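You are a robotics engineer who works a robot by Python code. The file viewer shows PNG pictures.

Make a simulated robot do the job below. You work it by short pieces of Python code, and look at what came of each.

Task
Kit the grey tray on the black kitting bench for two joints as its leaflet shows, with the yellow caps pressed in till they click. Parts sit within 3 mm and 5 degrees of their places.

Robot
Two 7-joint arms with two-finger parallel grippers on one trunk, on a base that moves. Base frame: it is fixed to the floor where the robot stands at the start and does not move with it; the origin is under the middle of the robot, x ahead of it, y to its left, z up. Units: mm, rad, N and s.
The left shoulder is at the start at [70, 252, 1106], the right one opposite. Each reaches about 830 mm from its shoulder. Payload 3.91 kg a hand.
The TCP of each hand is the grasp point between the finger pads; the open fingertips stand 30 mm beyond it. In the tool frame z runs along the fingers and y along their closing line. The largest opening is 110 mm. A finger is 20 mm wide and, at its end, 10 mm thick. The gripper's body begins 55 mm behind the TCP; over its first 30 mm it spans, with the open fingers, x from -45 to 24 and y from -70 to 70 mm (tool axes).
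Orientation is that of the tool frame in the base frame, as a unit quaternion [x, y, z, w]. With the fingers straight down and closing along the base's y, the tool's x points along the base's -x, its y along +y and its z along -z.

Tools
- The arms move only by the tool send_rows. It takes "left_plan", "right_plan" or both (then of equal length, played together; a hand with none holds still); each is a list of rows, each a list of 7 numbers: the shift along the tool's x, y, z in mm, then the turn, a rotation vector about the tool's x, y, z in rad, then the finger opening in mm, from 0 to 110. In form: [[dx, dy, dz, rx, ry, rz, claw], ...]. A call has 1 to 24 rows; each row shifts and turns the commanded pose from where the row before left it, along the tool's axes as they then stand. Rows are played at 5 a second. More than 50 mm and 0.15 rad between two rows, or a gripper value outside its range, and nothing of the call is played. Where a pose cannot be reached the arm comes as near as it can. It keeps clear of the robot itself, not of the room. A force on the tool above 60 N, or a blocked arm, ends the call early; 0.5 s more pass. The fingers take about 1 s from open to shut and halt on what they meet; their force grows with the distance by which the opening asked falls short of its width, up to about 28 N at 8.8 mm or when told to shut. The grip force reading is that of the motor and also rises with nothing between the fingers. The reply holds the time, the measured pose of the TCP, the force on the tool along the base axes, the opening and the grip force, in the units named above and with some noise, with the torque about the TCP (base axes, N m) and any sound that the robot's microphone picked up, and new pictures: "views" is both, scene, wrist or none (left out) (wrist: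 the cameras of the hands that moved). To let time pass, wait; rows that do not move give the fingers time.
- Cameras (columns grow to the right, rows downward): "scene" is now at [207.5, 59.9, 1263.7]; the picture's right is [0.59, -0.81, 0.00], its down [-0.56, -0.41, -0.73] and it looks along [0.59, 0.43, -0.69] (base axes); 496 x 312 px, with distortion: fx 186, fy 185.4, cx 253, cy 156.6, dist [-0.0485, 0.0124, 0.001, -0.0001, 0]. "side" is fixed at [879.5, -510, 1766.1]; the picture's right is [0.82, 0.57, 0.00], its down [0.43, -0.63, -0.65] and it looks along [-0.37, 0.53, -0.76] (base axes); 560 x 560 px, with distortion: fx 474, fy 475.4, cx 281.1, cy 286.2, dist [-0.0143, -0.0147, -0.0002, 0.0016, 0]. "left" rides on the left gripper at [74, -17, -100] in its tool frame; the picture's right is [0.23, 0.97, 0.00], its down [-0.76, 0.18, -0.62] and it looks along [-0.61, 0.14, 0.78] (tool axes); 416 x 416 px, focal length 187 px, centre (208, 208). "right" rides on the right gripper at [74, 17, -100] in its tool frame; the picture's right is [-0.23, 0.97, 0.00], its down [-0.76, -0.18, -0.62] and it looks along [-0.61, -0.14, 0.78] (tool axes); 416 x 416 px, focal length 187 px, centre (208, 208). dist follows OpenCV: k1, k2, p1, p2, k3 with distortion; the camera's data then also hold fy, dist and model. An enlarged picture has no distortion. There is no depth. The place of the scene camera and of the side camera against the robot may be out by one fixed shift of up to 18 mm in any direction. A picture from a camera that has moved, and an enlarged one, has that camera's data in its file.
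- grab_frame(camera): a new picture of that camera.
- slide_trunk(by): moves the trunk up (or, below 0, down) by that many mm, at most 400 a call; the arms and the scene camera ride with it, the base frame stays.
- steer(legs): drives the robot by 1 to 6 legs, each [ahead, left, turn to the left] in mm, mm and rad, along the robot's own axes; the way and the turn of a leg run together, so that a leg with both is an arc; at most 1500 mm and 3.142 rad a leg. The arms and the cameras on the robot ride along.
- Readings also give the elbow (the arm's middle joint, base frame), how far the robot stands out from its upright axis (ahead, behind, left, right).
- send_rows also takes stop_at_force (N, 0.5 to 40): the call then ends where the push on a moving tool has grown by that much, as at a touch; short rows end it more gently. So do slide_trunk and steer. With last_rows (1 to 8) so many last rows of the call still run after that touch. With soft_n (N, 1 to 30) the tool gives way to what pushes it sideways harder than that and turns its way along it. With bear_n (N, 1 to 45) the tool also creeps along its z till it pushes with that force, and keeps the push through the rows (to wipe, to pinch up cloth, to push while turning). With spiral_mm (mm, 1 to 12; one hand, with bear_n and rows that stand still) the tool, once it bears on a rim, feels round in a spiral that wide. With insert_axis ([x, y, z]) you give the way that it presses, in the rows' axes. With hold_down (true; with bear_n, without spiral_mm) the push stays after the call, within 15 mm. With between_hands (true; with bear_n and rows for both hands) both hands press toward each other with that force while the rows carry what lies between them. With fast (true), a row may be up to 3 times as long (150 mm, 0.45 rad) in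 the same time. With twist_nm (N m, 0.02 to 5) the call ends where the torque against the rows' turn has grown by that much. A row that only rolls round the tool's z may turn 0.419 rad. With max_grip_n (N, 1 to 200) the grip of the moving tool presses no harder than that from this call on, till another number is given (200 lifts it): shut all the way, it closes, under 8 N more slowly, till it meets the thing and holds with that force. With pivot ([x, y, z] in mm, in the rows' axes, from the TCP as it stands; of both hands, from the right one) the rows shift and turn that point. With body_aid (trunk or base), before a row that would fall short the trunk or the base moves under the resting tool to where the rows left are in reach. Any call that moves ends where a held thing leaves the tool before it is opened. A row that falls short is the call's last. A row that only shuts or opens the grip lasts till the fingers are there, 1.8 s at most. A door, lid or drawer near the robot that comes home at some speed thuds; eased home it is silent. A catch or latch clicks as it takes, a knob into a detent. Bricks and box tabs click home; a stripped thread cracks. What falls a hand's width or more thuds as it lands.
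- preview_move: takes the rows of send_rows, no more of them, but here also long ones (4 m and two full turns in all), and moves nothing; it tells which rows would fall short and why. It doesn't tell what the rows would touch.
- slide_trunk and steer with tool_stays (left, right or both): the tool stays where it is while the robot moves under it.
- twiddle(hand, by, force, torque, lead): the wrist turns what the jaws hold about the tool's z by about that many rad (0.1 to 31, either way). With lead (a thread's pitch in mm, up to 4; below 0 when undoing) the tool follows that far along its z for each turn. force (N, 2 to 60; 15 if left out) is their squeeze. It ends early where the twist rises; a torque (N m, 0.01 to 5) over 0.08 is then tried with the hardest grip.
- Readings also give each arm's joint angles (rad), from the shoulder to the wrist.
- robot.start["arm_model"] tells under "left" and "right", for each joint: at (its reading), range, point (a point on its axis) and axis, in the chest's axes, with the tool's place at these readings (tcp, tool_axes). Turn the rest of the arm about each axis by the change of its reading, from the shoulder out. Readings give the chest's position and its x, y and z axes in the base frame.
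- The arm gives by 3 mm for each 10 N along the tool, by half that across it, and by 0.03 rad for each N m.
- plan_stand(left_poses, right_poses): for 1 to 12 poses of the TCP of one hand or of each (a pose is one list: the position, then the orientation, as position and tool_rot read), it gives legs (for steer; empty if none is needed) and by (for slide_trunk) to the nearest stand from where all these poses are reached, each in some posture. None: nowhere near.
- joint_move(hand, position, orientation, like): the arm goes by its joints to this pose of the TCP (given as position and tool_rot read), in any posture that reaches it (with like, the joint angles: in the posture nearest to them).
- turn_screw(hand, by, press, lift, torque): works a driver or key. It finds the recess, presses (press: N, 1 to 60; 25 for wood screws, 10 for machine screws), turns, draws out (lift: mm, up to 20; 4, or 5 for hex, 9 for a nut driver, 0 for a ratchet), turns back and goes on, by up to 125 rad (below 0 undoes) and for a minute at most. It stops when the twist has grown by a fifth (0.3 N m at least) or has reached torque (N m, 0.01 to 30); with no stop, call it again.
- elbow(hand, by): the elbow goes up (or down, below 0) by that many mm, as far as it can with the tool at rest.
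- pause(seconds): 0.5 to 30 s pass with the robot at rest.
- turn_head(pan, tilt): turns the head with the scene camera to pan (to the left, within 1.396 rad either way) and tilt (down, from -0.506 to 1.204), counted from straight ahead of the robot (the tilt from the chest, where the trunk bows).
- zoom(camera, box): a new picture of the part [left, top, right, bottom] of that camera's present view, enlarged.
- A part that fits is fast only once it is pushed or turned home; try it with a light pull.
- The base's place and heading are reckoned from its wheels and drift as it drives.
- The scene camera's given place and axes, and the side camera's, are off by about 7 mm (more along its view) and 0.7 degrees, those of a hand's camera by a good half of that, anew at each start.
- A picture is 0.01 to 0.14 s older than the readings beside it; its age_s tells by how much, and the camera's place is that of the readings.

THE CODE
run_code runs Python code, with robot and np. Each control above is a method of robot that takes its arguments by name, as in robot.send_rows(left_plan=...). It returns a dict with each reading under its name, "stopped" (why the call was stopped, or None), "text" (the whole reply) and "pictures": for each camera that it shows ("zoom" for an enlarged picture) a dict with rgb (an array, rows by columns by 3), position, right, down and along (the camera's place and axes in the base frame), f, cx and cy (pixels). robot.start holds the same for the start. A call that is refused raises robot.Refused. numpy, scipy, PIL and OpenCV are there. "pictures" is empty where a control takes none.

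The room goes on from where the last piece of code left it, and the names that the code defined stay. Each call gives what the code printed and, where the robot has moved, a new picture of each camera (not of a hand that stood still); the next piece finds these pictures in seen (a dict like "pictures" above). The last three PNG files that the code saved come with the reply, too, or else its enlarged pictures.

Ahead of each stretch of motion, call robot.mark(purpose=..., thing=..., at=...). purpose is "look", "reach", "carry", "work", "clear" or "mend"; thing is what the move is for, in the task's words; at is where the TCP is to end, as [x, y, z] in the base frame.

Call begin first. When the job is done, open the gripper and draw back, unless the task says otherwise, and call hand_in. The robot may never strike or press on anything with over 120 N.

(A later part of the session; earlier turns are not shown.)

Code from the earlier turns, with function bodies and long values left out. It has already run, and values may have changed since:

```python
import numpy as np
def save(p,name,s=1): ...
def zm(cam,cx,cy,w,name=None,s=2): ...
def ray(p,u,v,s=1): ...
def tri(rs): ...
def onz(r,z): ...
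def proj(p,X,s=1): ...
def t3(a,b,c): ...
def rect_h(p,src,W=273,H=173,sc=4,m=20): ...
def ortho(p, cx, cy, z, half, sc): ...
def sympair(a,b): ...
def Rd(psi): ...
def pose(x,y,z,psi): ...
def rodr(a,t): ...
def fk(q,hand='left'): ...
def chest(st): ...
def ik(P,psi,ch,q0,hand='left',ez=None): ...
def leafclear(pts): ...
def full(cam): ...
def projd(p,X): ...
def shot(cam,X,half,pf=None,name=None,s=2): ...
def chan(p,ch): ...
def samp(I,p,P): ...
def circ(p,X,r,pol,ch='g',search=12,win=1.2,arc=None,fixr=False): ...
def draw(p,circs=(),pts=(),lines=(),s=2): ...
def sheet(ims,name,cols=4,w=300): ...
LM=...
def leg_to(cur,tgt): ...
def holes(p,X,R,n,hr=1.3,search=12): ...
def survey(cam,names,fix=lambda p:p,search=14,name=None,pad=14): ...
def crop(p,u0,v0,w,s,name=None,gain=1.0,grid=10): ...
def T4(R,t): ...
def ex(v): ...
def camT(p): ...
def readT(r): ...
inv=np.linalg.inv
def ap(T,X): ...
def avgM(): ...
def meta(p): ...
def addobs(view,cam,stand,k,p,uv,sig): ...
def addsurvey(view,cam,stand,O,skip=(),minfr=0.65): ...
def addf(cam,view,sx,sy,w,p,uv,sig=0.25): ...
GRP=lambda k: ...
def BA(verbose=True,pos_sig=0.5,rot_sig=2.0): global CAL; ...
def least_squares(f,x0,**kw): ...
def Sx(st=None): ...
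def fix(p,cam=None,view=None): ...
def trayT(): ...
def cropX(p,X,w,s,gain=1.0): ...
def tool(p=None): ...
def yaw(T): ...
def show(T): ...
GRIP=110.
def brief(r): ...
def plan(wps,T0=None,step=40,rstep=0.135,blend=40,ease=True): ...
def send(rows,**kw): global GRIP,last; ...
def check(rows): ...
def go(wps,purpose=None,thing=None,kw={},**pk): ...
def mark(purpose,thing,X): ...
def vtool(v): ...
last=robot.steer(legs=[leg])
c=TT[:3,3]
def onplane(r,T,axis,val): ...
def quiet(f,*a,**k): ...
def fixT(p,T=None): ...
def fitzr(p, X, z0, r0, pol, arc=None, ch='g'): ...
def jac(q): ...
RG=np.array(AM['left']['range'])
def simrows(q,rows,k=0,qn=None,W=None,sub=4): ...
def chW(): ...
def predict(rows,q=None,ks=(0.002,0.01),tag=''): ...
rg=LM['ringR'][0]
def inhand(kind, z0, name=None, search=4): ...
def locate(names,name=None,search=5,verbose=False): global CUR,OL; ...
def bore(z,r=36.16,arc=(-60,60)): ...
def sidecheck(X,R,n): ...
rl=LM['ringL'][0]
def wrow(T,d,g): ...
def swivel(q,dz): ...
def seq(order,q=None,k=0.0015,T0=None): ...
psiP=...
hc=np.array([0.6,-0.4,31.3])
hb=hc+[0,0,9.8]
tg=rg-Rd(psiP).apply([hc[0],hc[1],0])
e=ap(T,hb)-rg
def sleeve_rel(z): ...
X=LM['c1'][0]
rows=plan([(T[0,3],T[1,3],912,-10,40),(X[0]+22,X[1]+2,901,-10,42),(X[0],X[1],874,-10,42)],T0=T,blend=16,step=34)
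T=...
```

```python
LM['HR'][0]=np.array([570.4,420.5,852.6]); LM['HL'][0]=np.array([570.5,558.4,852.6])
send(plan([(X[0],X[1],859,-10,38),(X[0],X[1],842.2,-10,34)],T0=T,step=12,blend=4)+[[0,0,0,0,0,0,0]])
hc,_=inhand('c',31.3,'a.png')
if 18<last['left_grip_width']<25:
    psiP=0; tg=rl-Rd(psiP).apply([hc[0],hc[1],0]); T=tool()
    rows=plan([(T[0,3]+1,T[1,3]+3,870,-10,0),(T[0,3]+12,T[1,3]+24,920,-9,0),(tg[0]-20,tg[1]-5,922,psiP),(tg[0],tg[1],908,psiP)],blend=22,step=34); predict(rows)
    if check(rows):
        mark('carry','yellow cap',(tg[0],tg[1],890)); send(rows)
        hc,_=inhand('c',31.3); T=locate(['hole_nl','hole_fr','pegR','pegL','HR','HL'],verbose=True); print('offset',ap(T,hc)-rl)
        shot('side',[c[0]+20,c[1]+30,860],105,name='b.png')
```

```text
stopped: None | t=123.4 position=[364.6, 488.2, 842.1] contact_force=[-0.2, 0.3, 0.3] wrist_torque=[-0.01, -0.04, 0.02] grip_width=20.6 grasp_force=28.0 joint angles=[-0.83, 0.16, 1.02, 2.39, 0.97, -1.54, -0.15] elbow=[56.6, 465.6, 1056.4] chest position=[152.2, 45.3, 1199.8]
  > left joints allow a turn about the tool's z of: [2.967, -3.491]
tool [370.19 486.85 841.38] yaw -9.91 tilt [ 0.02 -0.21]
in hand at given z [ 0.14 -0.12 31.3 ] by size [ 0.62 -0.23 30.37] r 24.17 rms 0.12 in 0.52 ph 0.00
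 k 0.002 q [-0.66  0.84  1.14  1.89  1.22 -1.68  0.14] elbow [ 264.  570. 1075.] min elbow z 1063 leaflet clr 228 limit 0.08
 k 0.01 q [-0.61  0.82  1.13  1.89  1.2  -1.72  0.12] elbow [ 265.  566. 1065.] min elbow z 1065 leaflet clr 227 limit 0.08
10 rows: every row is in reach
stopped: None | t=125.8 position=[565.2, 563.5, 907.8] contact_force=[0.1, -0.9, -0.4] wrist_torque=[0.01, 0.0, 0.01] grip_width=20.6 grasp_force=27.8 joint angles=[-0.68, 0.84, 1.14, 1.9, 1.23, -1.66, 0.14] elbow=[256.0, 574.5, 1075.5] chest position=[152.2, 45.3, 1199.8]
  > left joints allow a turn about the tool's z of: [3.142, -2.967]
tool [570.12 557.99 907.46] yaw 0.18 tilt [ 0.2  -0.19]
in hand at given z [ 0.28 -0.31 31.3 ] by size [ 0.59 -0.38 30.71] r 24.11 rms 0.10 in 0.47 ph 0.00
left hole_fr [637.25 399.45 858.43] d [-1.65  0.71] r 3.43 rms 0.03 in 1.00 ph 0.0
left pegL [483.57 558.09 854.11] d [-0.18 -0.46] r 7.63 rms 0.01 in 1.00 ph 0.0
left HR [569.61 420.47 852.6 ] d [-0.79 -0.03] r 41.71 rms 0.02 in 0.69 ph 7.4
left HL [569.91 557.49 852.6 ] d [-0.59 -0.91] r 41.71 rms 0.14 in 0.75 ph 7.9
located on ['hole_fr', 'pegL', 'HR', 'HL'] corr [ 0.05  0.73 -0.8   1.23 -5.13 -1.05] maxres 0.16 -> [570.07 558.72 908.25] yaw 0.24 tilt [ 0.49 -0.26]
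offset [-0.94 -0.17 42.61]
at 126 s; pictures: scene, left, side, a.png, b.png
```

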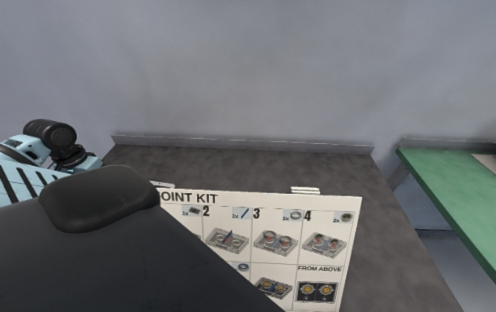

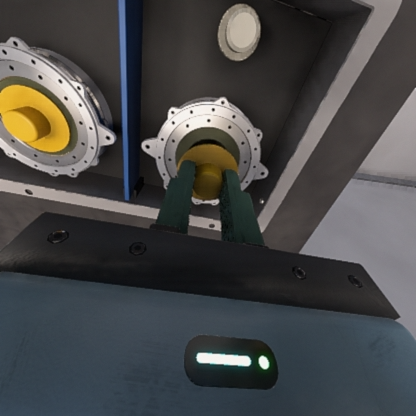

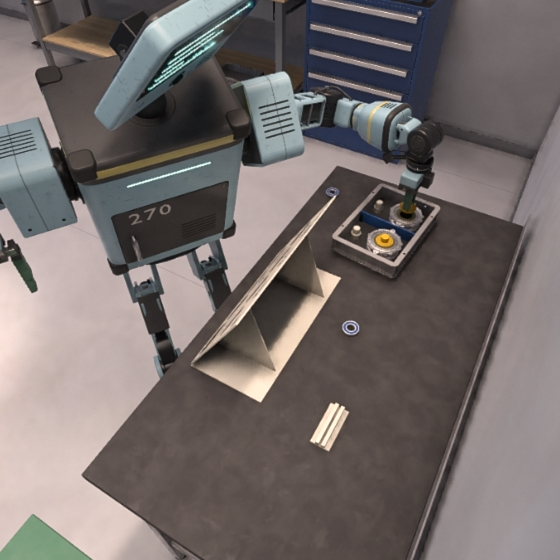

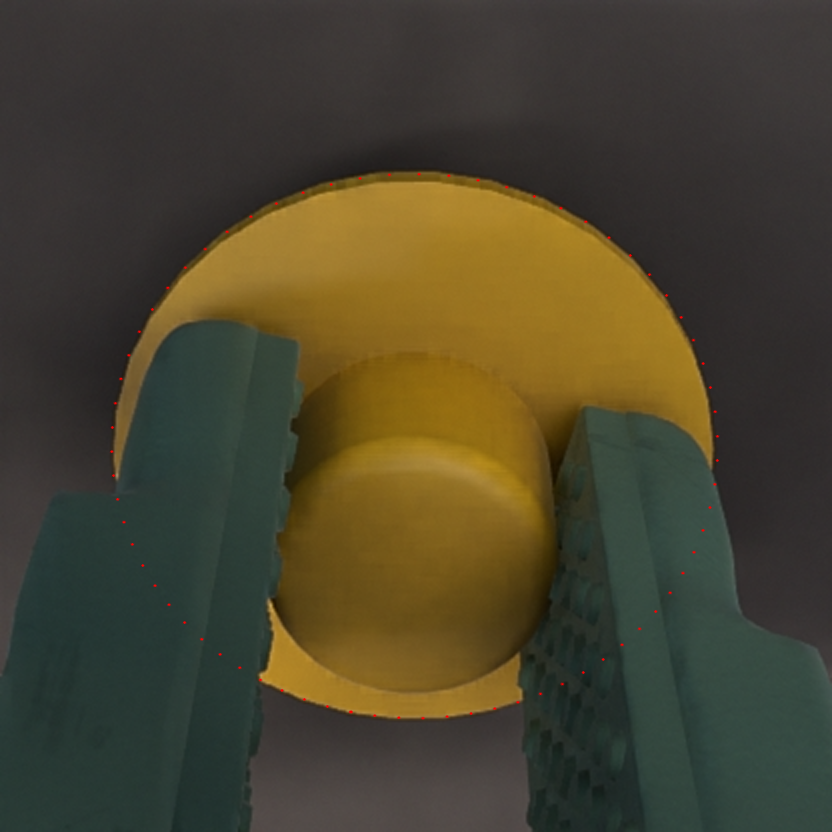

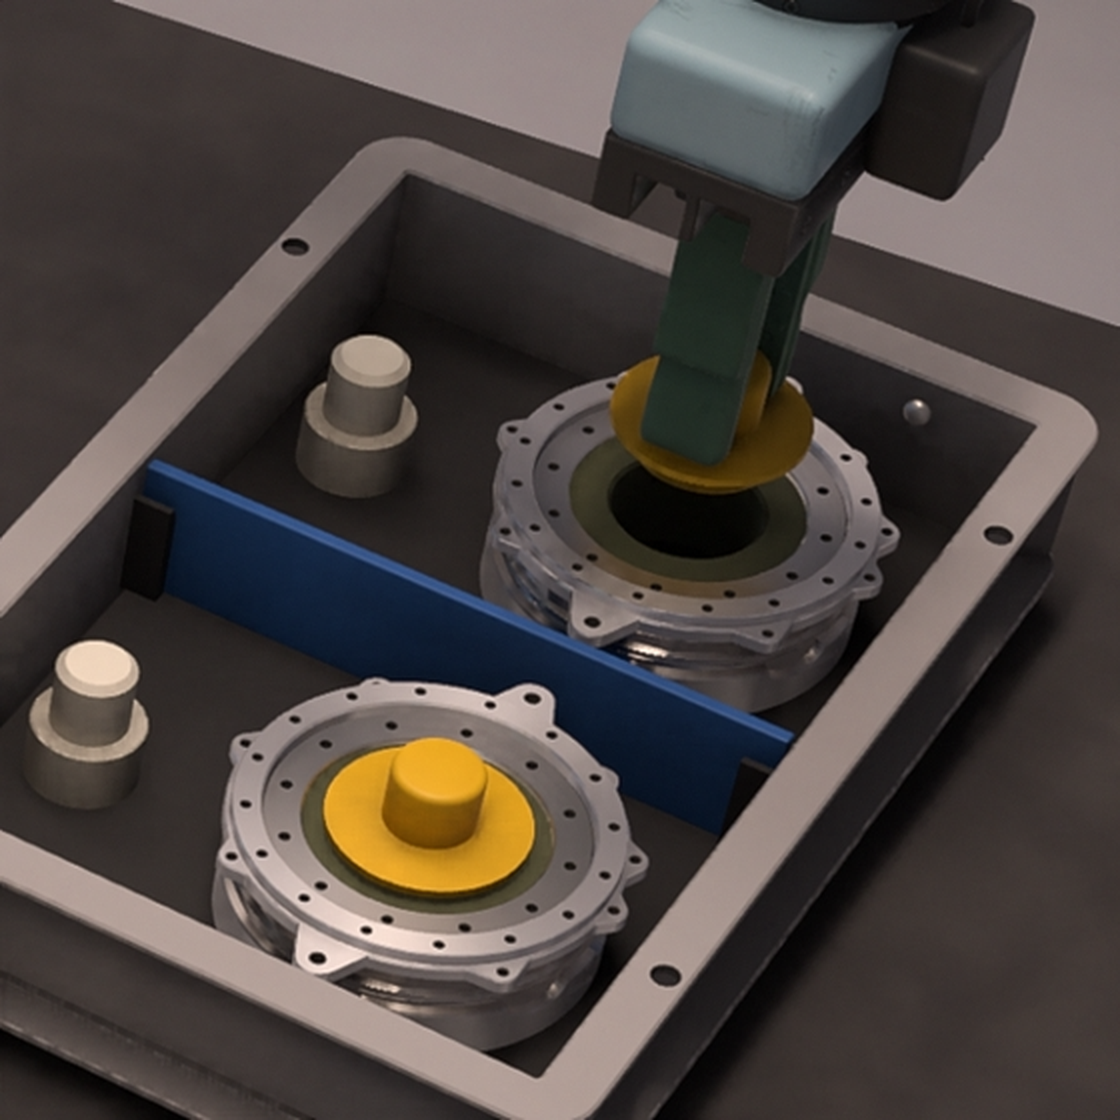

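```python
hc=np.array([0.3,-0.3,31.0]); hb=hc+[0,0,9.8]; sl=np.array([570.55,558.2,0])
tg=sl-Rd(psiP).apply([hc[0],hc[1],0])
send(plan([(tg[0],tg[1],894,psiP,0)],T0=T,step=9))
T=locate(['pegL','HR','HL']); e=ap(T,hb)-sl; print('offset',e)
if np.linalg.norm(e[:2])<1.6 and 'HL' in OL:
    mark('work','yellow cap',(tg[0],tg[1],882))
    dz=T[2,3]-871.5
    send([wrow(T,[-0.8*e[0],-0.8*e[1],-2],0)]+[wrow(T,[0,0,-(dz-2)/10],0)]*10,stop_at_force=30)
    T=locate(['pegL','HL','HR']); hc2,_=inhand('c',31); print('cap disc',ap(T,hc2)); sleeve_rel(33)
    if 'snap' in last['text'] and not last['stopped']:
        up=T[2,3]-871.5+2.2
        send([wrow(T,[0,0,d*up],0) for d in (.4,.35,.25)]+[[0,0,0,0,0,0,0]]*2); sleeve_rel(33)
shot('side',[rl[0],rl[1],865],60,name='b.png')
```

```text
stopped: None | t=127.0 position=[565.3, 564.2, 894.3] contact_force=[-0.2, 0.5, -0.8] wrist_torque=[0.0, 0.0, 0.0] grip_width=20.6 grasp_force=27.6 joint angles=[-0.67, 0.84, 1.1, 1.88, 1.21, -1.64, 0.13] elbow=[259.9, 572.3, 1075.3] chest position=[152.3, 45.3, 1199.8]
  > left joints allow a turn about the tool's z of: [3.142, -2.967]
tool [570.85 558.55 893.81] yaw -0.42 tilt [-0.36  0.29]
located on ['pegL', 'HR', 'HL'] corr [ 0.23 -0.08 -0.17  0.4  -0.64 -1.97] maxres 0.17 -> [570.62 558.47 893.98] yaw -0.30 tilt [-0.32  0.26]
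offset [ -0.46   0.16 853.18]
stopped: None | t=129.5 position=[564.0, 564.0, 883.3] contact_force=[-3.9, 1.7, 27.0] wrist_torque=[-0.02, 0.11, 0.04] grip_width=20.6 grasp_force=27.9 joint angles=[-0.66, 0.84, 1.06, 1.86, 1.2, -1.6, 0.13] elbow=[257.9, 570.3, 1072.4] chest position=[149.7, 44.8, 1200.5]
  > left joints allow a turn about the tool's z of: [3.142, -3.142]
  > heard: snap
tool [569.66 558.04 882.87] yaw -0.25 tilt [-0.03  0.44]
located on ['pegL', 'HL', 'HR'] corr [-0.77  0.09 -0.35  0.4  -0.76 -0.98] maxres 0.15 -> [570.43 558.13 883.22] yaw -0.20 tilt [0.01 0.42]
in hand at given z [-0.04 -0.29 31.  ] by size [-0.38 -0.21 31.64] r 23.88 rms 0.07 in 0.62 ph 0.00
cap disc [570.82 558.14 851.58]
sleeve, housing in tool view [(array([ 0.02, -0.32]), np.float64(33.41), np.float64(0.75)), (array([-0.08, -0.15]), np.float64(41.93), np.float64(0.75))]
stopped: None | t=130.6 position=[566.1, 563.8, 885.2] contact_force=[-1.8, 1.9, -2.4] wrist_torque=[0.11, 0.03, 0.0] grip_width=20.6 grasp_force=28.0 joint angles=[-0.66, 0.84, 1.07, 1.87, 1.2, -1.62, 0.14] elbow=[257.2, 572.5, 1072.3] chest position=[151.6, 46.5, 1199.3]
  > left_mean force: [-0.76, 1.99, -2.8]
  > left joints allow a turn about the tool's z of: [3.142, -2.967]
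tool [571.06 557.51 884.11] yaw -0.29 tilt [-0.44  0.58]
sleeve, housing in tool view [(array([ 0.02, -0.32]), np.float64(33.41), np.float64(0.75)), (array([ 0.96, -0.26]), np.float64(41.27), np.float64(0.75))]
at 131 s; pictures: scene, left, side, b.png
```

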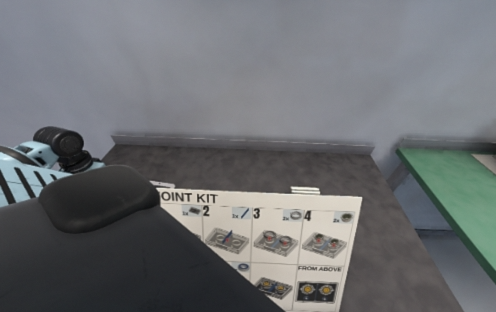

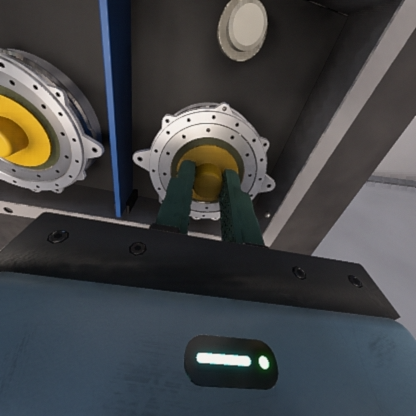

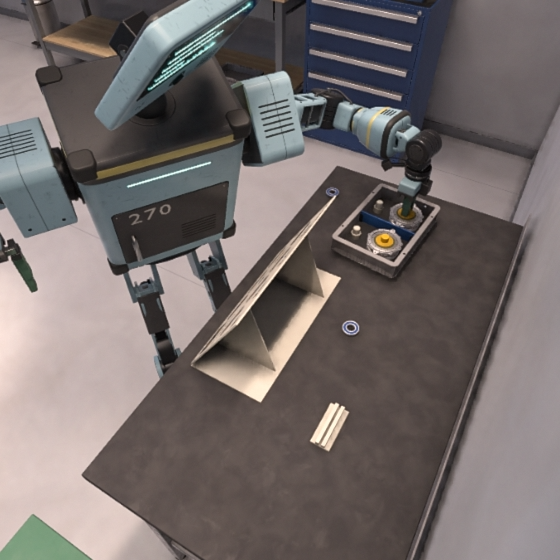

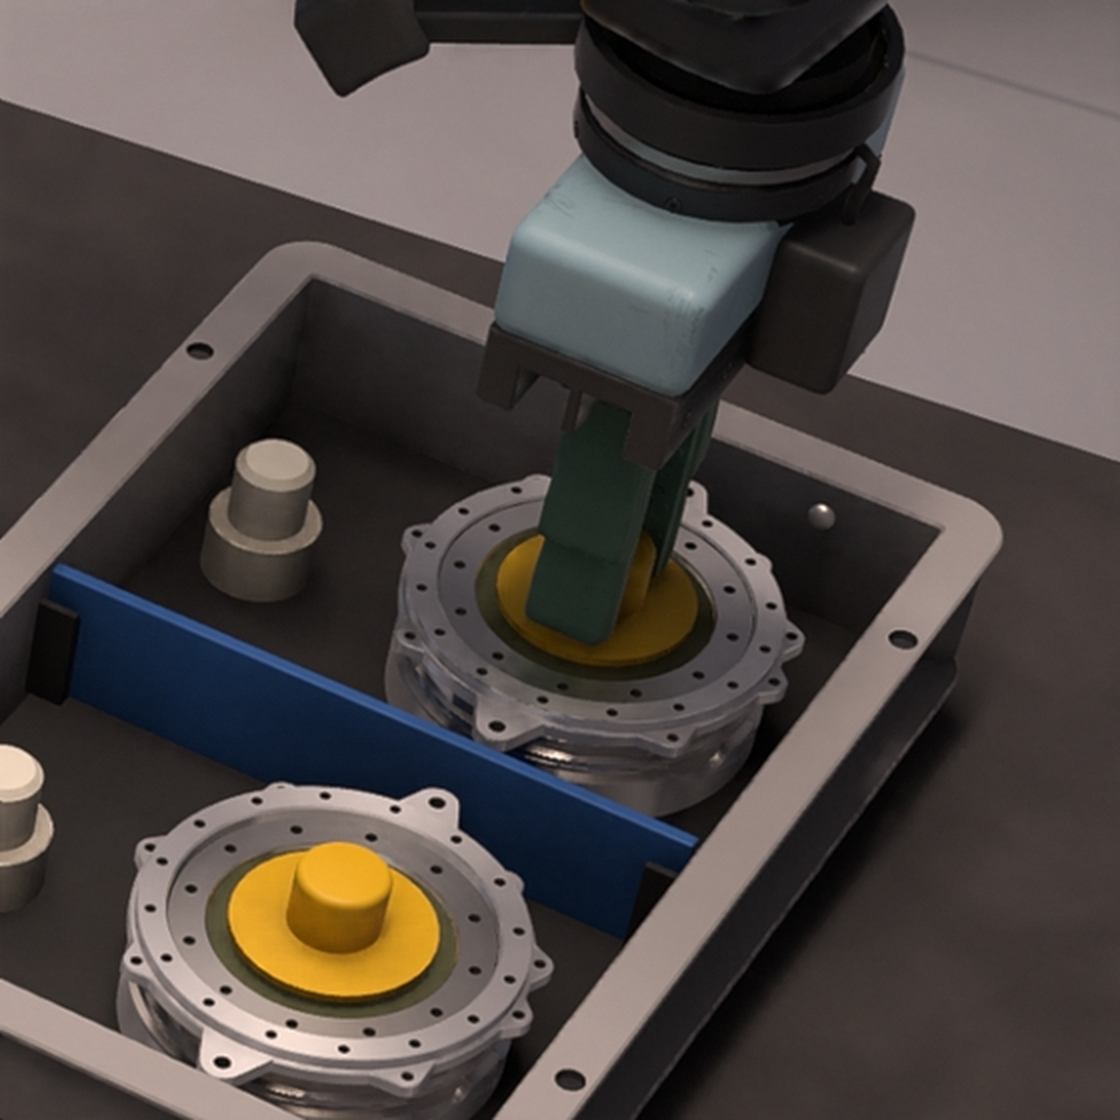

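```python
mark('clear','yellow cap',(T[0,3],T[1,3],910))
send([wrow(T,[0,0,-3.4],0),[0,0,0,0,0,0,44]])
X=LM['b1'][0]; T=tool()
rows=plan([(T[0,3],T[1,3],912,0,44),(X[0]+30,X[1],900,0,62),(X[0],X[1],864,0,62)],T0=T,blend=16,step=36); predict(rows,ks=(0.0015,0.005))
if check(rows+[[0,0,10,0,0,0,60]]*3):
    mark('reach','bearing',(X[0],X[1],833)); send(rows)
    T=locate(['b1'],name='a.png',verbose=True)
    LM['CL']=[np.array([rl[0],rl[1],851.3]),24,-1,'y']
    Os=survey('side',['hole_fr','HL','SL','HR','SR','CR','CL'],fix=fix,search=3)
    shot('side',[c[0],c[1],855],135,name='b.png')
```

```text
stopped: None | t=131.5 position=[565.8, 563.2, 884.2] contact_force=[0.0, 0.7, 0.6] wrist_torque=[-0.01, -0.02, -0.01] grip_width=43.8 grasp_force=0.2 joint angles=[-0.66, 0.84, 1.06, 1.87, 1.2, -1.61, 0.13] elbow=[257.4, 574.7, 1071.2] chest position=[151.5, 46.2, 1199.3]
  > left joints allow a turn about the tool's z of: [3.142, -3.142]
tool [570.49 556.71 883.59] yaw -0.29 tilt [-0.35  0.51]
 k 0.0015 q [-0.9   0.07  1.23  2.22  1.13 -1.52 -0.3 ] elbow [  35.  449. 1080.] min elbow z 1071 leaflet clr 228 limit 0.25
 k 0.005 q [-0.88  0.06  1.25  2.22  1.12 -1.54 -0.31] elbow [  35.  447. 1074.] min elbow z 1065 leaflet clr 228 limit 0.26
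13 rows: every row is in reach
stopped: None | t=133.9 position=[314.7, 568.8, 864.7] contact_force=[-0.3, 0.2, 0.0] wrist_torque=[-0.03, 0.0, -0.02] grip_width=62.3 grasp_force=0.0 joint angles=[-0.87, 0.06, 1.25, 2.22, 1.13, -1.55, -0.31] elbow=[30.2, 448.9, 1074.5] chest position=[153.9, 46.1, 1198.2]
  > left joints allow a turn about the tool's z of: [2.793, -3.491]
tool [320.86 567.2  864.09] yaw -0.07 tilt [-0.06 -0.01]
left b1 [318.65 565.89 812.46] d [-0.81  0.66] r 18.03 rms 0.02 in 1.00 ph 0.0
located on ['b1'] corr [-0.77 -0.66 -0.08  0.09 -0.11 -0.01] maxres 0.01 -> [321.62 566.54 864.17] yaw -0.07 tilt [-0.05 -0.02]
side hole_fr [639.1  398.6  858.43] d [ 0.2  -0.14] r 3.38 rms 0.04 in 1.00 ph 0.0
side HL [570.49 558.41 852.6 ] d [-0.01  0.01] r 41.98 rms 0.03 in 1.00 ph 8.0
side SL [570.7  557.96 849.9 ] d [ 0.01 -0.41] r 33.55 rms 0.08 in 1.00 ph 12.0
side HR [570.41 420.45 852.6 ] d [ 0.01 -0.05] r 41.96 rms 0.04 in 1.00 ph 7.5
side SR [570.48 420.19 849.9 ] d [ 0.17 -0.2 ] r 33.56 rms 0.03 in 1.00 ph 11.5
side CR [570.27 420.9  851.3 ] d [-0.04  0.52] r 24.08 rms 0.08 in 0.88 ph 0.0
side CL [570.53 558.8  851.3 ] d [-0.16  0.43] r 24.11 rms 0.09 in 0.87 ph 0.0
at 134 s; pictures: scene, left, side, a.png, b.png
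```

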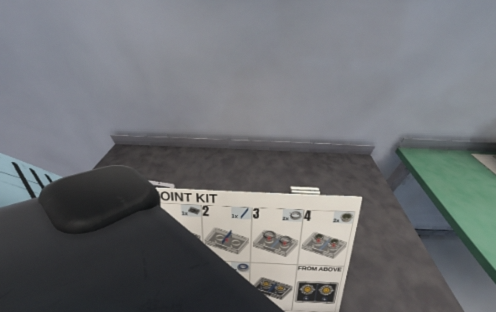

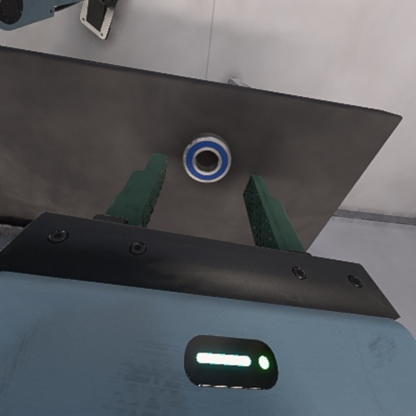

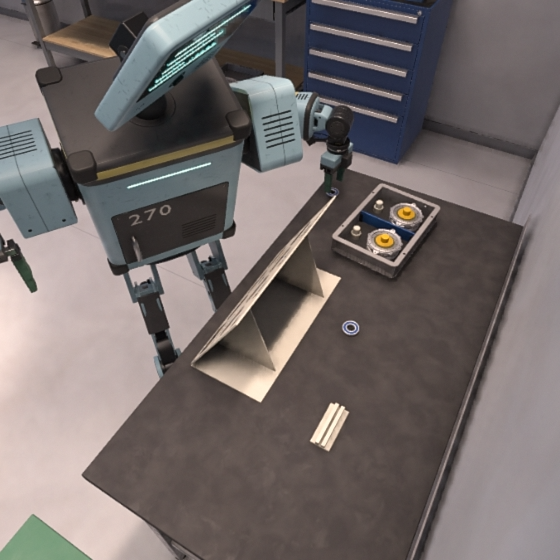

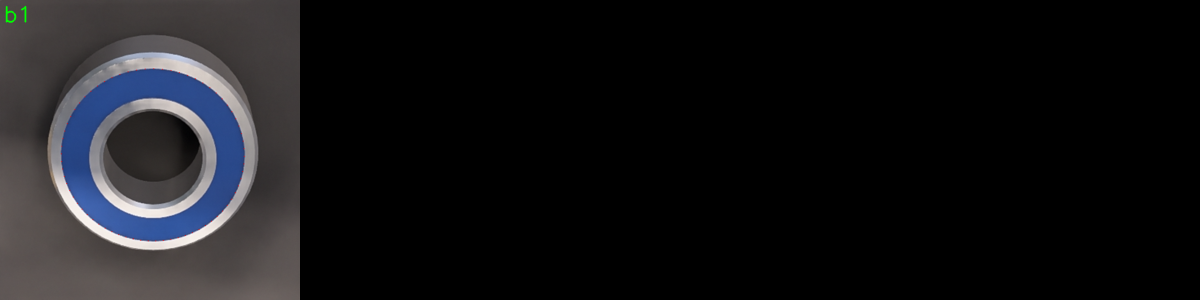

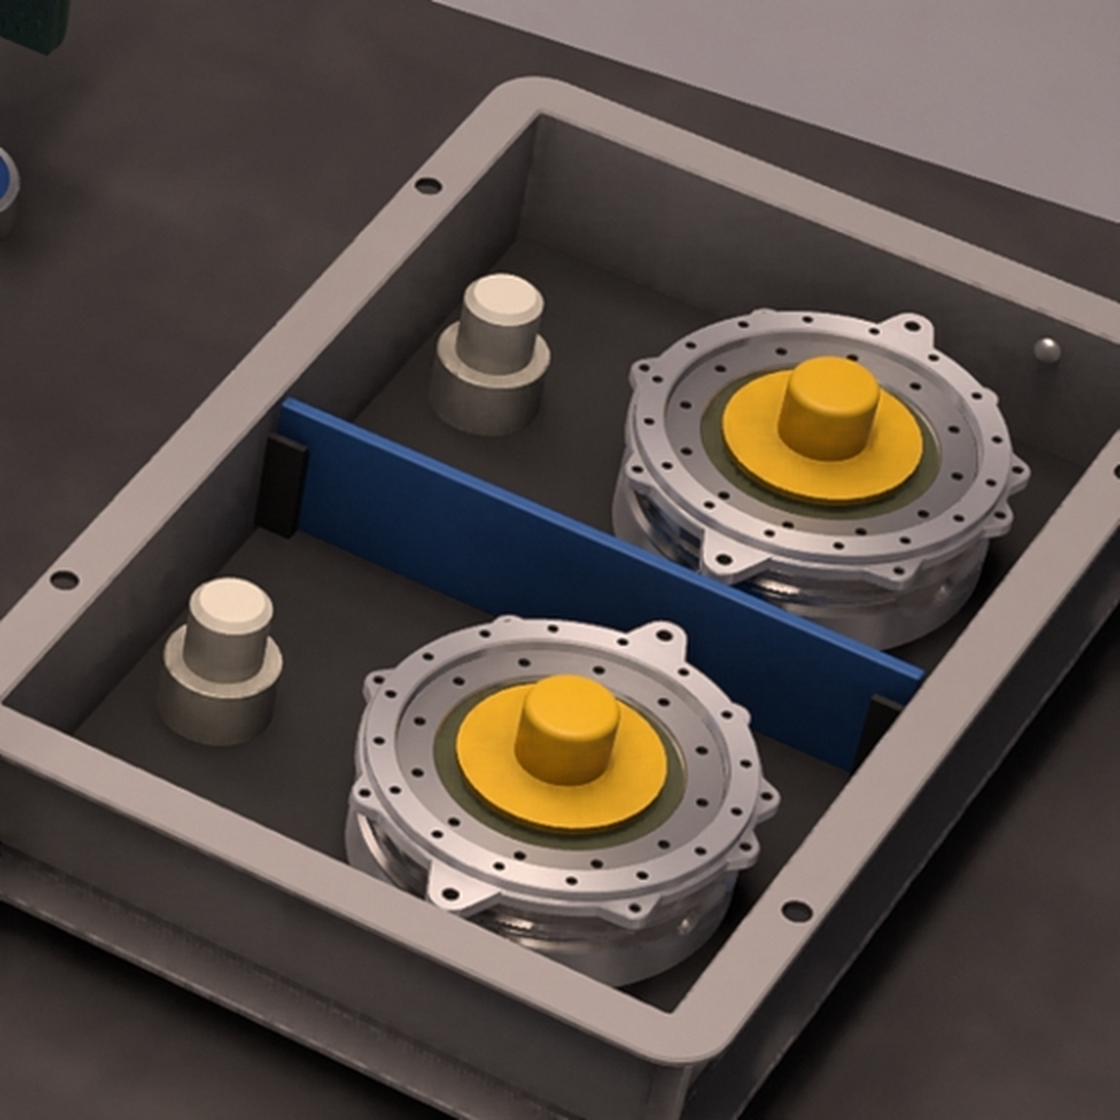

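```python
send(plan([(X[0],X[1],848,0,58),(X[0],X[1],833.3,0,54)],T0=T,step=11,blend=4)+[[0,0,0,0,0,0,0]])
hc,_=inhand('b',20.8,'a.png')
pg=LM['pegL'][0]
if 38<last['left_grip_width']<44:
    psiP=0; tg=pg-Rd(psiP).apply([hc[0],hc[1],0]); T=tool(); T[:2,3]+=[0.8,-0.6]
    rows=plan([(T[0,3]+2,T[1,3],908,0,0),(tg[0]-8,tg[1],912,psiP),(tg[0],tg[1],900,psiP)],T0=T,blend=30,step=34); predict(rows)
    if check(rows):
        mark('carry','bearing',(tg[0],tg[1],869)); send(rows)
        hc,_=inhand('b',hc[2]); T=locate(['hole_nl','hole_nr','pegR','pegL','HR','HL'],verbose=True,name='c.png'); print('offset',ap(T,hc+[0,0,12])-pg)
        hb=bore(hc[2]+11.3,10,(-60,60))
        shot('side',[pg[0],pg[1],860],60,name='b.png')
```

```text
stopped: None | t=136.2 position=[311.6, 565.9, 833.9] contact_force=[-0.5, -0.3, 0.4] wrist_torque=[0.0, 0.0, 0.04] grip_width=41.0 grasp_force=28.1 joint angles=[-0.84, 0.05, 1.17, 2.18, 1.05, -1.5, -0.33] elbow=[35.7, 439.1, 1061.6] chest position=[153.9, 46.2, 1198.2]
  > left joints allow a turn about the tool's z of: [2.793, -3.665]
tool [317.33 563.98 833.  ] yaw -0.00 tilt [-0.15  0.07]
in hand at given z [-1.27 -0.2  20.8 ] by size [-0.7  -0.33 19.84] r 18.20 rms 0.02 in 1.00 ph 0.00
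 k 0.002 q [-0.76  0.57  1.22  2.1   1.2  -1.68  0.06] elbow [ 176.  549. 1067.] min elbow z 1067 leaflet clr 229 limit 0.23
 k 0.01 q [-0.76  0.57  1.22  2.1   1.2  -1.68  0.05] elbow [ 176.  548. 1066.] min elbow z 1066 leaflet clr 229 limit 0.21
9 rows: every row is in reach
stopped: None | t=138.5 position=[476.2, 564.8, 900.7] contact_force=[0.1, -0.5, 0.4] wrist_torque=[0.06, 0.01, -0.02] grip_width=41.0 grasp_force=27.6 joint angles=[-0.76, 0.57, 1.22, 2.09, 1.2, -1.68, 0.05] elbow=[170.5, 549.3, 1068.3] chest position=[151.8, 46.7, 1200.8]
  > left joints allow a turn about the tool's z of: [3.142, -3.142]
tool [482.39 561.18 901.48] yaw -0.03 tilt [ 0.17 -0.33]
in hand at given z [-0.7  -0.31 19.84] by size [-0.79 -0.29 19.99] r 18.03 rms 0.03 in 1.00 ph 0.00
left hole_nl [450.41 580.79 858.43] d [0.41 0.66] r 3.48 rms 0.03 in 1.00 ph 0.0
left pegR [483.37 421.93 854.11] d [0.01 1.27] r 7.69 rms 0.04 in 0.86 ph 0.0
left pegL [480.54 559.78 854.11] d [-3.21  1.22] r 6.81 rms 0.08 in 0.17 ph 0.0
left HR [570.69 420.95 852.6 ] d [0.29 0.45] r 41.92 rms 0.02 in 0.62 ph 7.4
left HL [571.07 558.72 852.6 ] d [0.57 0.32] r 41.93 rms 0.02 in 0.31 ph 8.0
located on ['hole_nl', 'pegR', 'HR'] corr [ 0.34 -0.76 -0.47  0.01  4.98 -2.3 ] maxres 0.13 -> [482.05 560.43 901.96] yaw 0.10 tilt [-0.11 -0.33]
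offset [-0.98  1.4  15.85]
bore bottom [-0.84 -0.32 31.29] 9.875154977758761 0.016922282809362872 0.9222222222222223
at 138 s; pictures: scene, left, side, a.png, c.png, b.png
```

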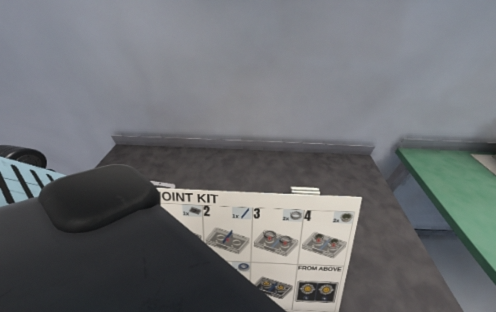

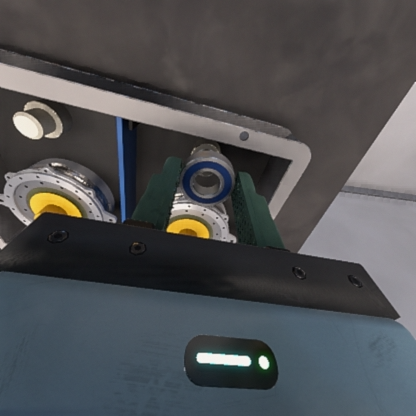

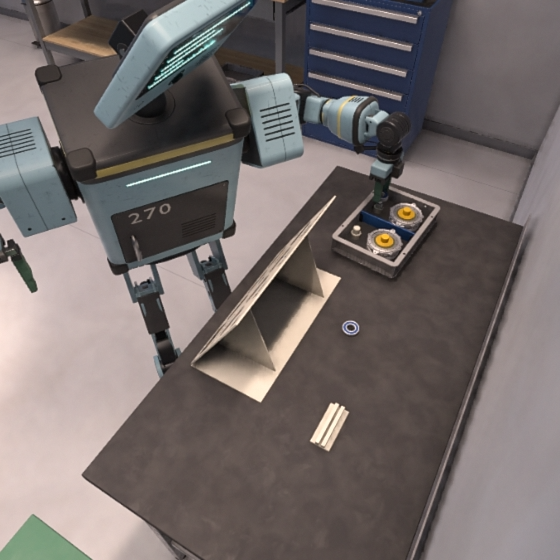

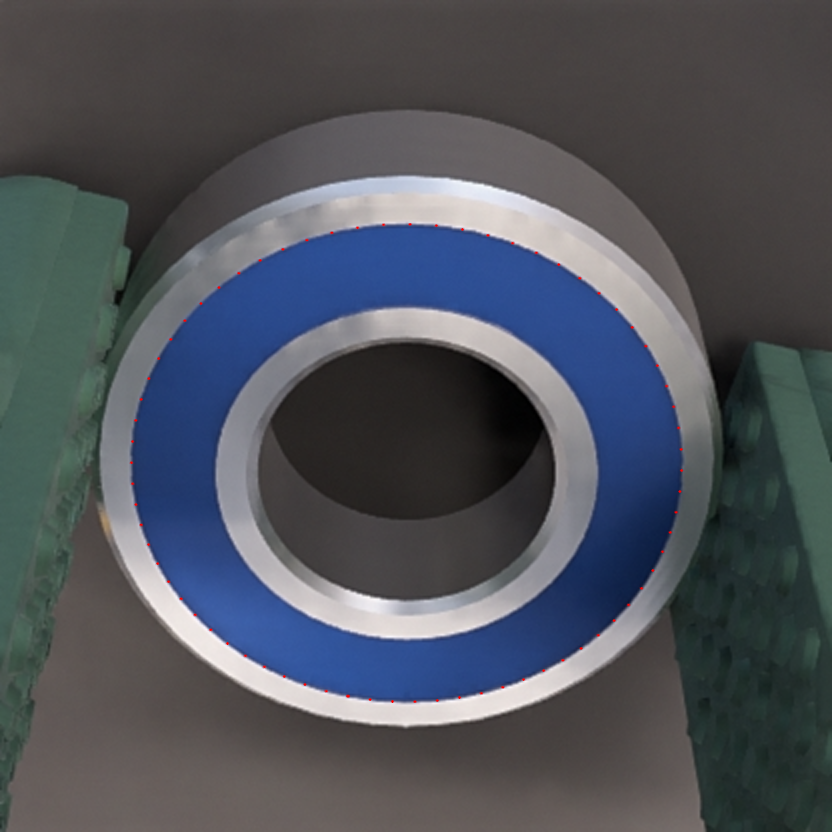

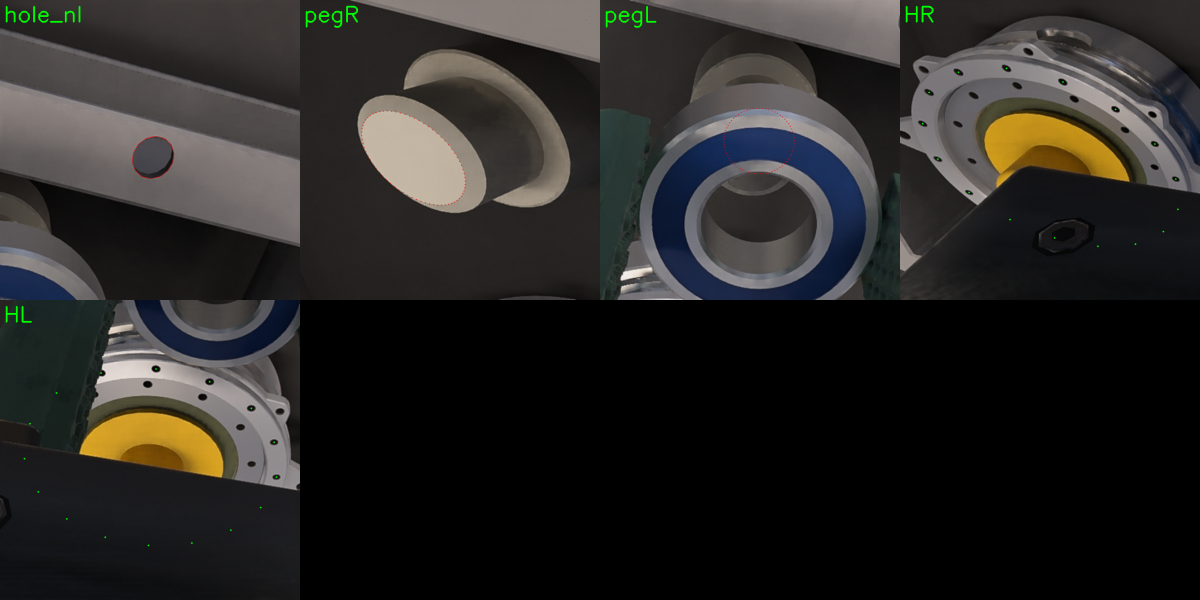

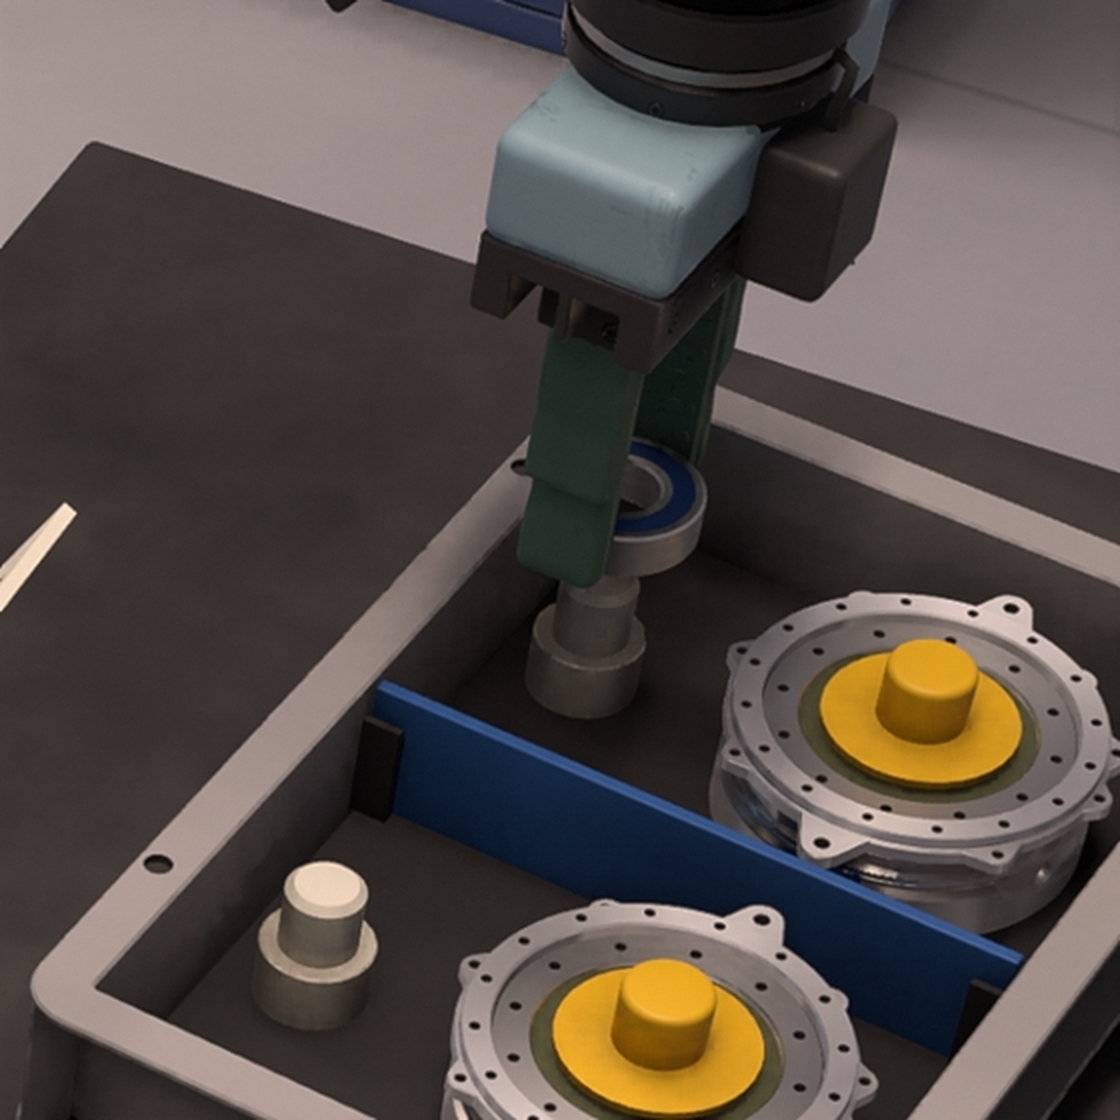

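```python
def put_bearing(pg,names):
    global T,hc
    hb=hc+[0,0,12]; e=ap(T,hb)-pg; dz=e[2]-3
    send([wrow(T,[-0.45*e[0],-0.45*e[1],-dz*0.5],0)]*2)
    T=locate(names); e=ap(T,hb)-pg; print('offset',e)
    if np.linalg.norm(e[:2])<2 and len(OL)>=1:
        dz=ap(T,hb)[2]-832
        send([wrow(T,[-0.8*e[0],-0.8*e[1],-2],0)]+[wrow(T,[0,0,-(dz-2)/6],0)]*6,stop_at_force=7)
        T=locate(names); hc,_=inhand('b',hc[2]); print('bearing top',ap(T,hc))
put_bearing(pg,['hole_nl','pegR','HR'])
shot('side',[pg[0],pg[1],860],60,name='b.png')
```

```text
stopped: None | t=139.4 position=[477.0, 563.5, 889.4] contact_force=[0.2, -0.1, -0.6] wrist_torque=[-0.02, 0.03, -0.01] grip_width=41.0 grasp_force=27.7 joint angles=[-0.75, 0.56, 1.18, 2.07, 1.18, -1.65, 0.05] elbow=[169.9, 549.7, 1062.0] chest position=[151.9, 46.7, 1200.8]
  > left joints allow a turn about the tool's z of: [3.142, -3.142]
tool [484.28 559.4  887.67] yaw -0.03 tilt [ 0.18 -0.42]
located on ['hole_nl', 'pegR', 'HR'] corr [ 0.79  0.   -1.32  0.4   5.14 -1.72] maxres 0.13 -> [483.49 559.42 888.99] yaw 0.06 tilt [-0.11 -0.44]
offset [0.47 0.33 2.88]
stopped: stopped in row 7 (left hand): the force on the tool changed by as much as was asked; the commanded pose now lies on the row's line, as far along as the tool got | t=141.4 position=[478.2, 564.4, 868.3] contact_force=[-2.8, -1.3, 0.7] wrist_torque=[0.01, 0.07, 0.0] grip_width=41.0 grasp_force=27.7 joint angles=[-0.73, 0.56, 1.13, 2.05, 1.14, -1.61, 0.04] elbow=[168.4, 542.5, 1056.3] chest position=[151.6, 46.4, 1200.8]
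  > left joints allow a turn about the tool's z of: [3.142, -3.142]
  > stopped in row 7 (left hand): the force on the tool changed by as much as was asked; the commanded pose now lies on the row's line, as far along as the tool got
tool [483.48 559.41 868.75] yaw -0.01 tilt [ 0.01 -0.43]
located on ['hole_nl'] corr [ 0.9  -0.16  0.1   0.02 -0.01 -0.06] maxres 0.01 -> [482.58 559.25 868.65] yaw -0.01 tilt [ 0.01 -0.43]
in hand at given z [-0.83 -0.28 19.99] by size [-0.79 -0.29 19.92] r 18.06 rms 0.03 in 1.00 ph 0.00
bearing top [483.38 558.8  848.73]
at 141 s; pictures: scene, left, side, b.png
```

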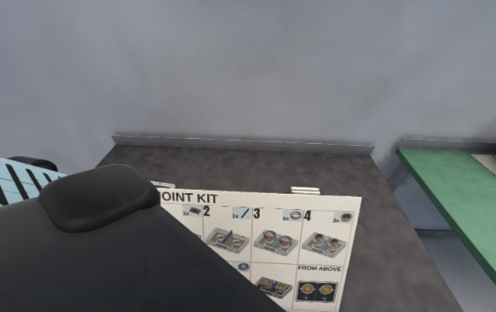

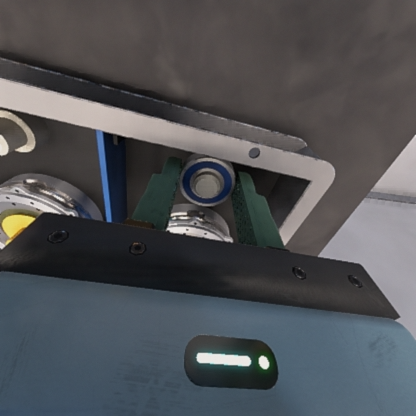

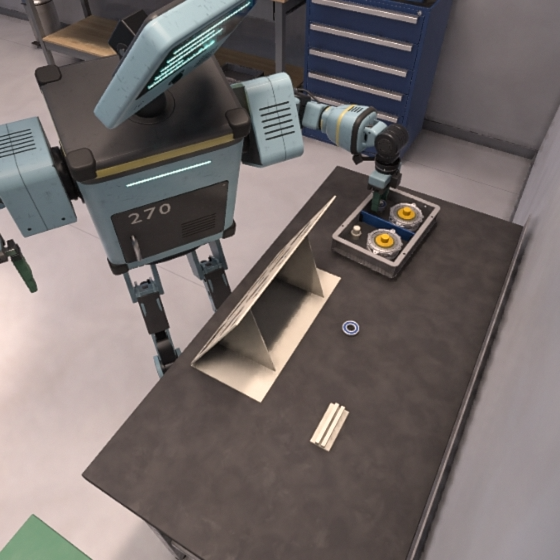

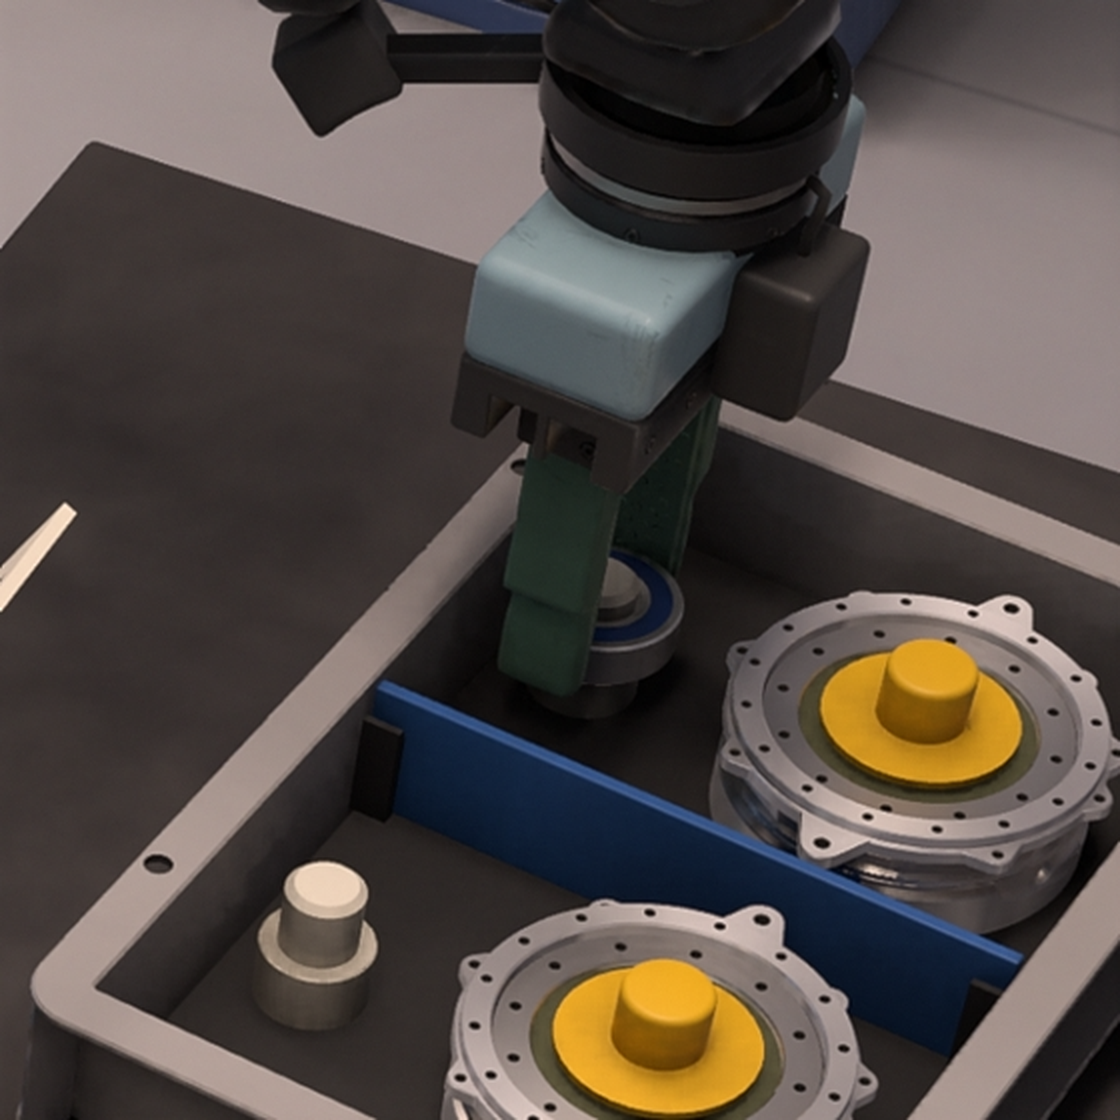

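```python
X=LM['b2'][0]; T=CUR; g=GRIP; GRIP=58.
rows=plan([(T[0,3],T[1,3],916,0,58),(T[0,3]+28,T[1,3]-38,916,-4,58),(645,335,916,-35,60),(645,270,914,-48,62),(X[0]+1,X[1]+22,900,-60,62),(X[0],X[1],864,-60,62)],T0=T,blend=24,step=38); GRIP=g
print(np.round(rows[:4],1))
C,CA=chW(); ok=True
for k in (0,0.0015,0.005,0.015):
    Q=simrows(last['left_joint angles'],rows+[[0,0,10,0,0,0,60]]*3,k,RG.mean(1)); P=[fk(x)[0]@CA.T+C for x in Q]; cl=min(leafclear(p) for p in P); print(k,P[-1][3].round(),round(cl)); ok&=cl>115
if ok and check(rows+[[0,0,10,0,0,0,60]]*3):
    mark('clear','bearing',(T[0,3],T[1,3],912)); send([[0,0,0,0,0,0,58]])
    mark('reach','bearing',(X[0],X[1],833)); send(rows)
    T=locate(['b2'],name='a.png',verbose=True)
```

```text
[[ -0.   -0.1 -13.5  -0.    0.   -0.   58. ]
 [ -3.9  -5.5 -28.5  -0.    0.    0.   58. ]
 [-21.5 -28.7  -5.1  -0.    0.    0.1  58. ]
 [-23.7 -28.5   0.2  -0.    0.    0.1  58.3]]
0 [ 601.  364. 1231.] 135
0.0015 [ 603.  357. 1239.] 135
0.005 [ 604.  344. 1251.] 136
0.015 [503. 418. 996.] 96
at 141 s; pictures: none, as the robot has not moved
```

```python
if check(rows+[[0,0,10,0,0,0,60]]*3):
    mark('clear','bearing',(T[0,3],T[1,3],912)); send([[0,0,0,0,0,0,58]])
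    mark('reach','bearing',(X[0],X[1],833)); send(rows)
    T=locate(['b2'],name='a.png',verbose=True)
    zm('side',360,270,160,'b.png')
```

```text
19 rows: every row is in reach
stopped: None | t=142.0 position=[478.3, 564.0, 867.4] contact_force=[-0.1, -0.3, 0.6] wrist_torque=[0.01, 0.0, 0.0] grip_width=58.2 grasp_force=0.1 joint angles=[-0.73, 0.56, 1.13, 2.05, 1.14, -1.61, 0.04] elbow=[171.9, 546.0, 1055.9] chest position=[151.9, 46.7, 1200.8]
  > left_mean force: [-0.65, -0.24, 0.48]
  > left joints allow a turn about the tool's z of: [3.142, -3.142]
tool [483.69 558.86 867.  ] yaw 0.05 tilt [ 0.03 -0.33]
stopped: None | t=145.6 position=[632.0, 146.7, 859.1] contact_force=[0.2, -0.1, -0.1] wrist_torque=[0.01, 0.02, 0.0] grip_width=61.2 grasp_force=0.1 joint angles=[-0.86, 2.27, 0.62, 2.01, 1.49, -0.88, 0.5] elbow=[593.1, 378.9, 1248.0] chest position=[151.8, 46.7, 1200.8]
  > left joints allow a turn about the tool's z of: [3.491, -2.443]
tool [633.94 142.48 859.49] yaw -59.78 tilt [0.04 0.45]
left b2 [630.52 141.24 812.46] d [0.32 2.6 ] r 18.02 rms 0.02 in 1.00 ph 0.0
located on ['b2'] corr [-1.98 -1.58 -0.19  0.19 -0.22 -0.02] maxres 0.01 -> [633.57 139.97 859.65] yaw -59.78 tilt [0.04 0.44]
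at 146 s; pictures: scene, left, side, a.png, b.png
```

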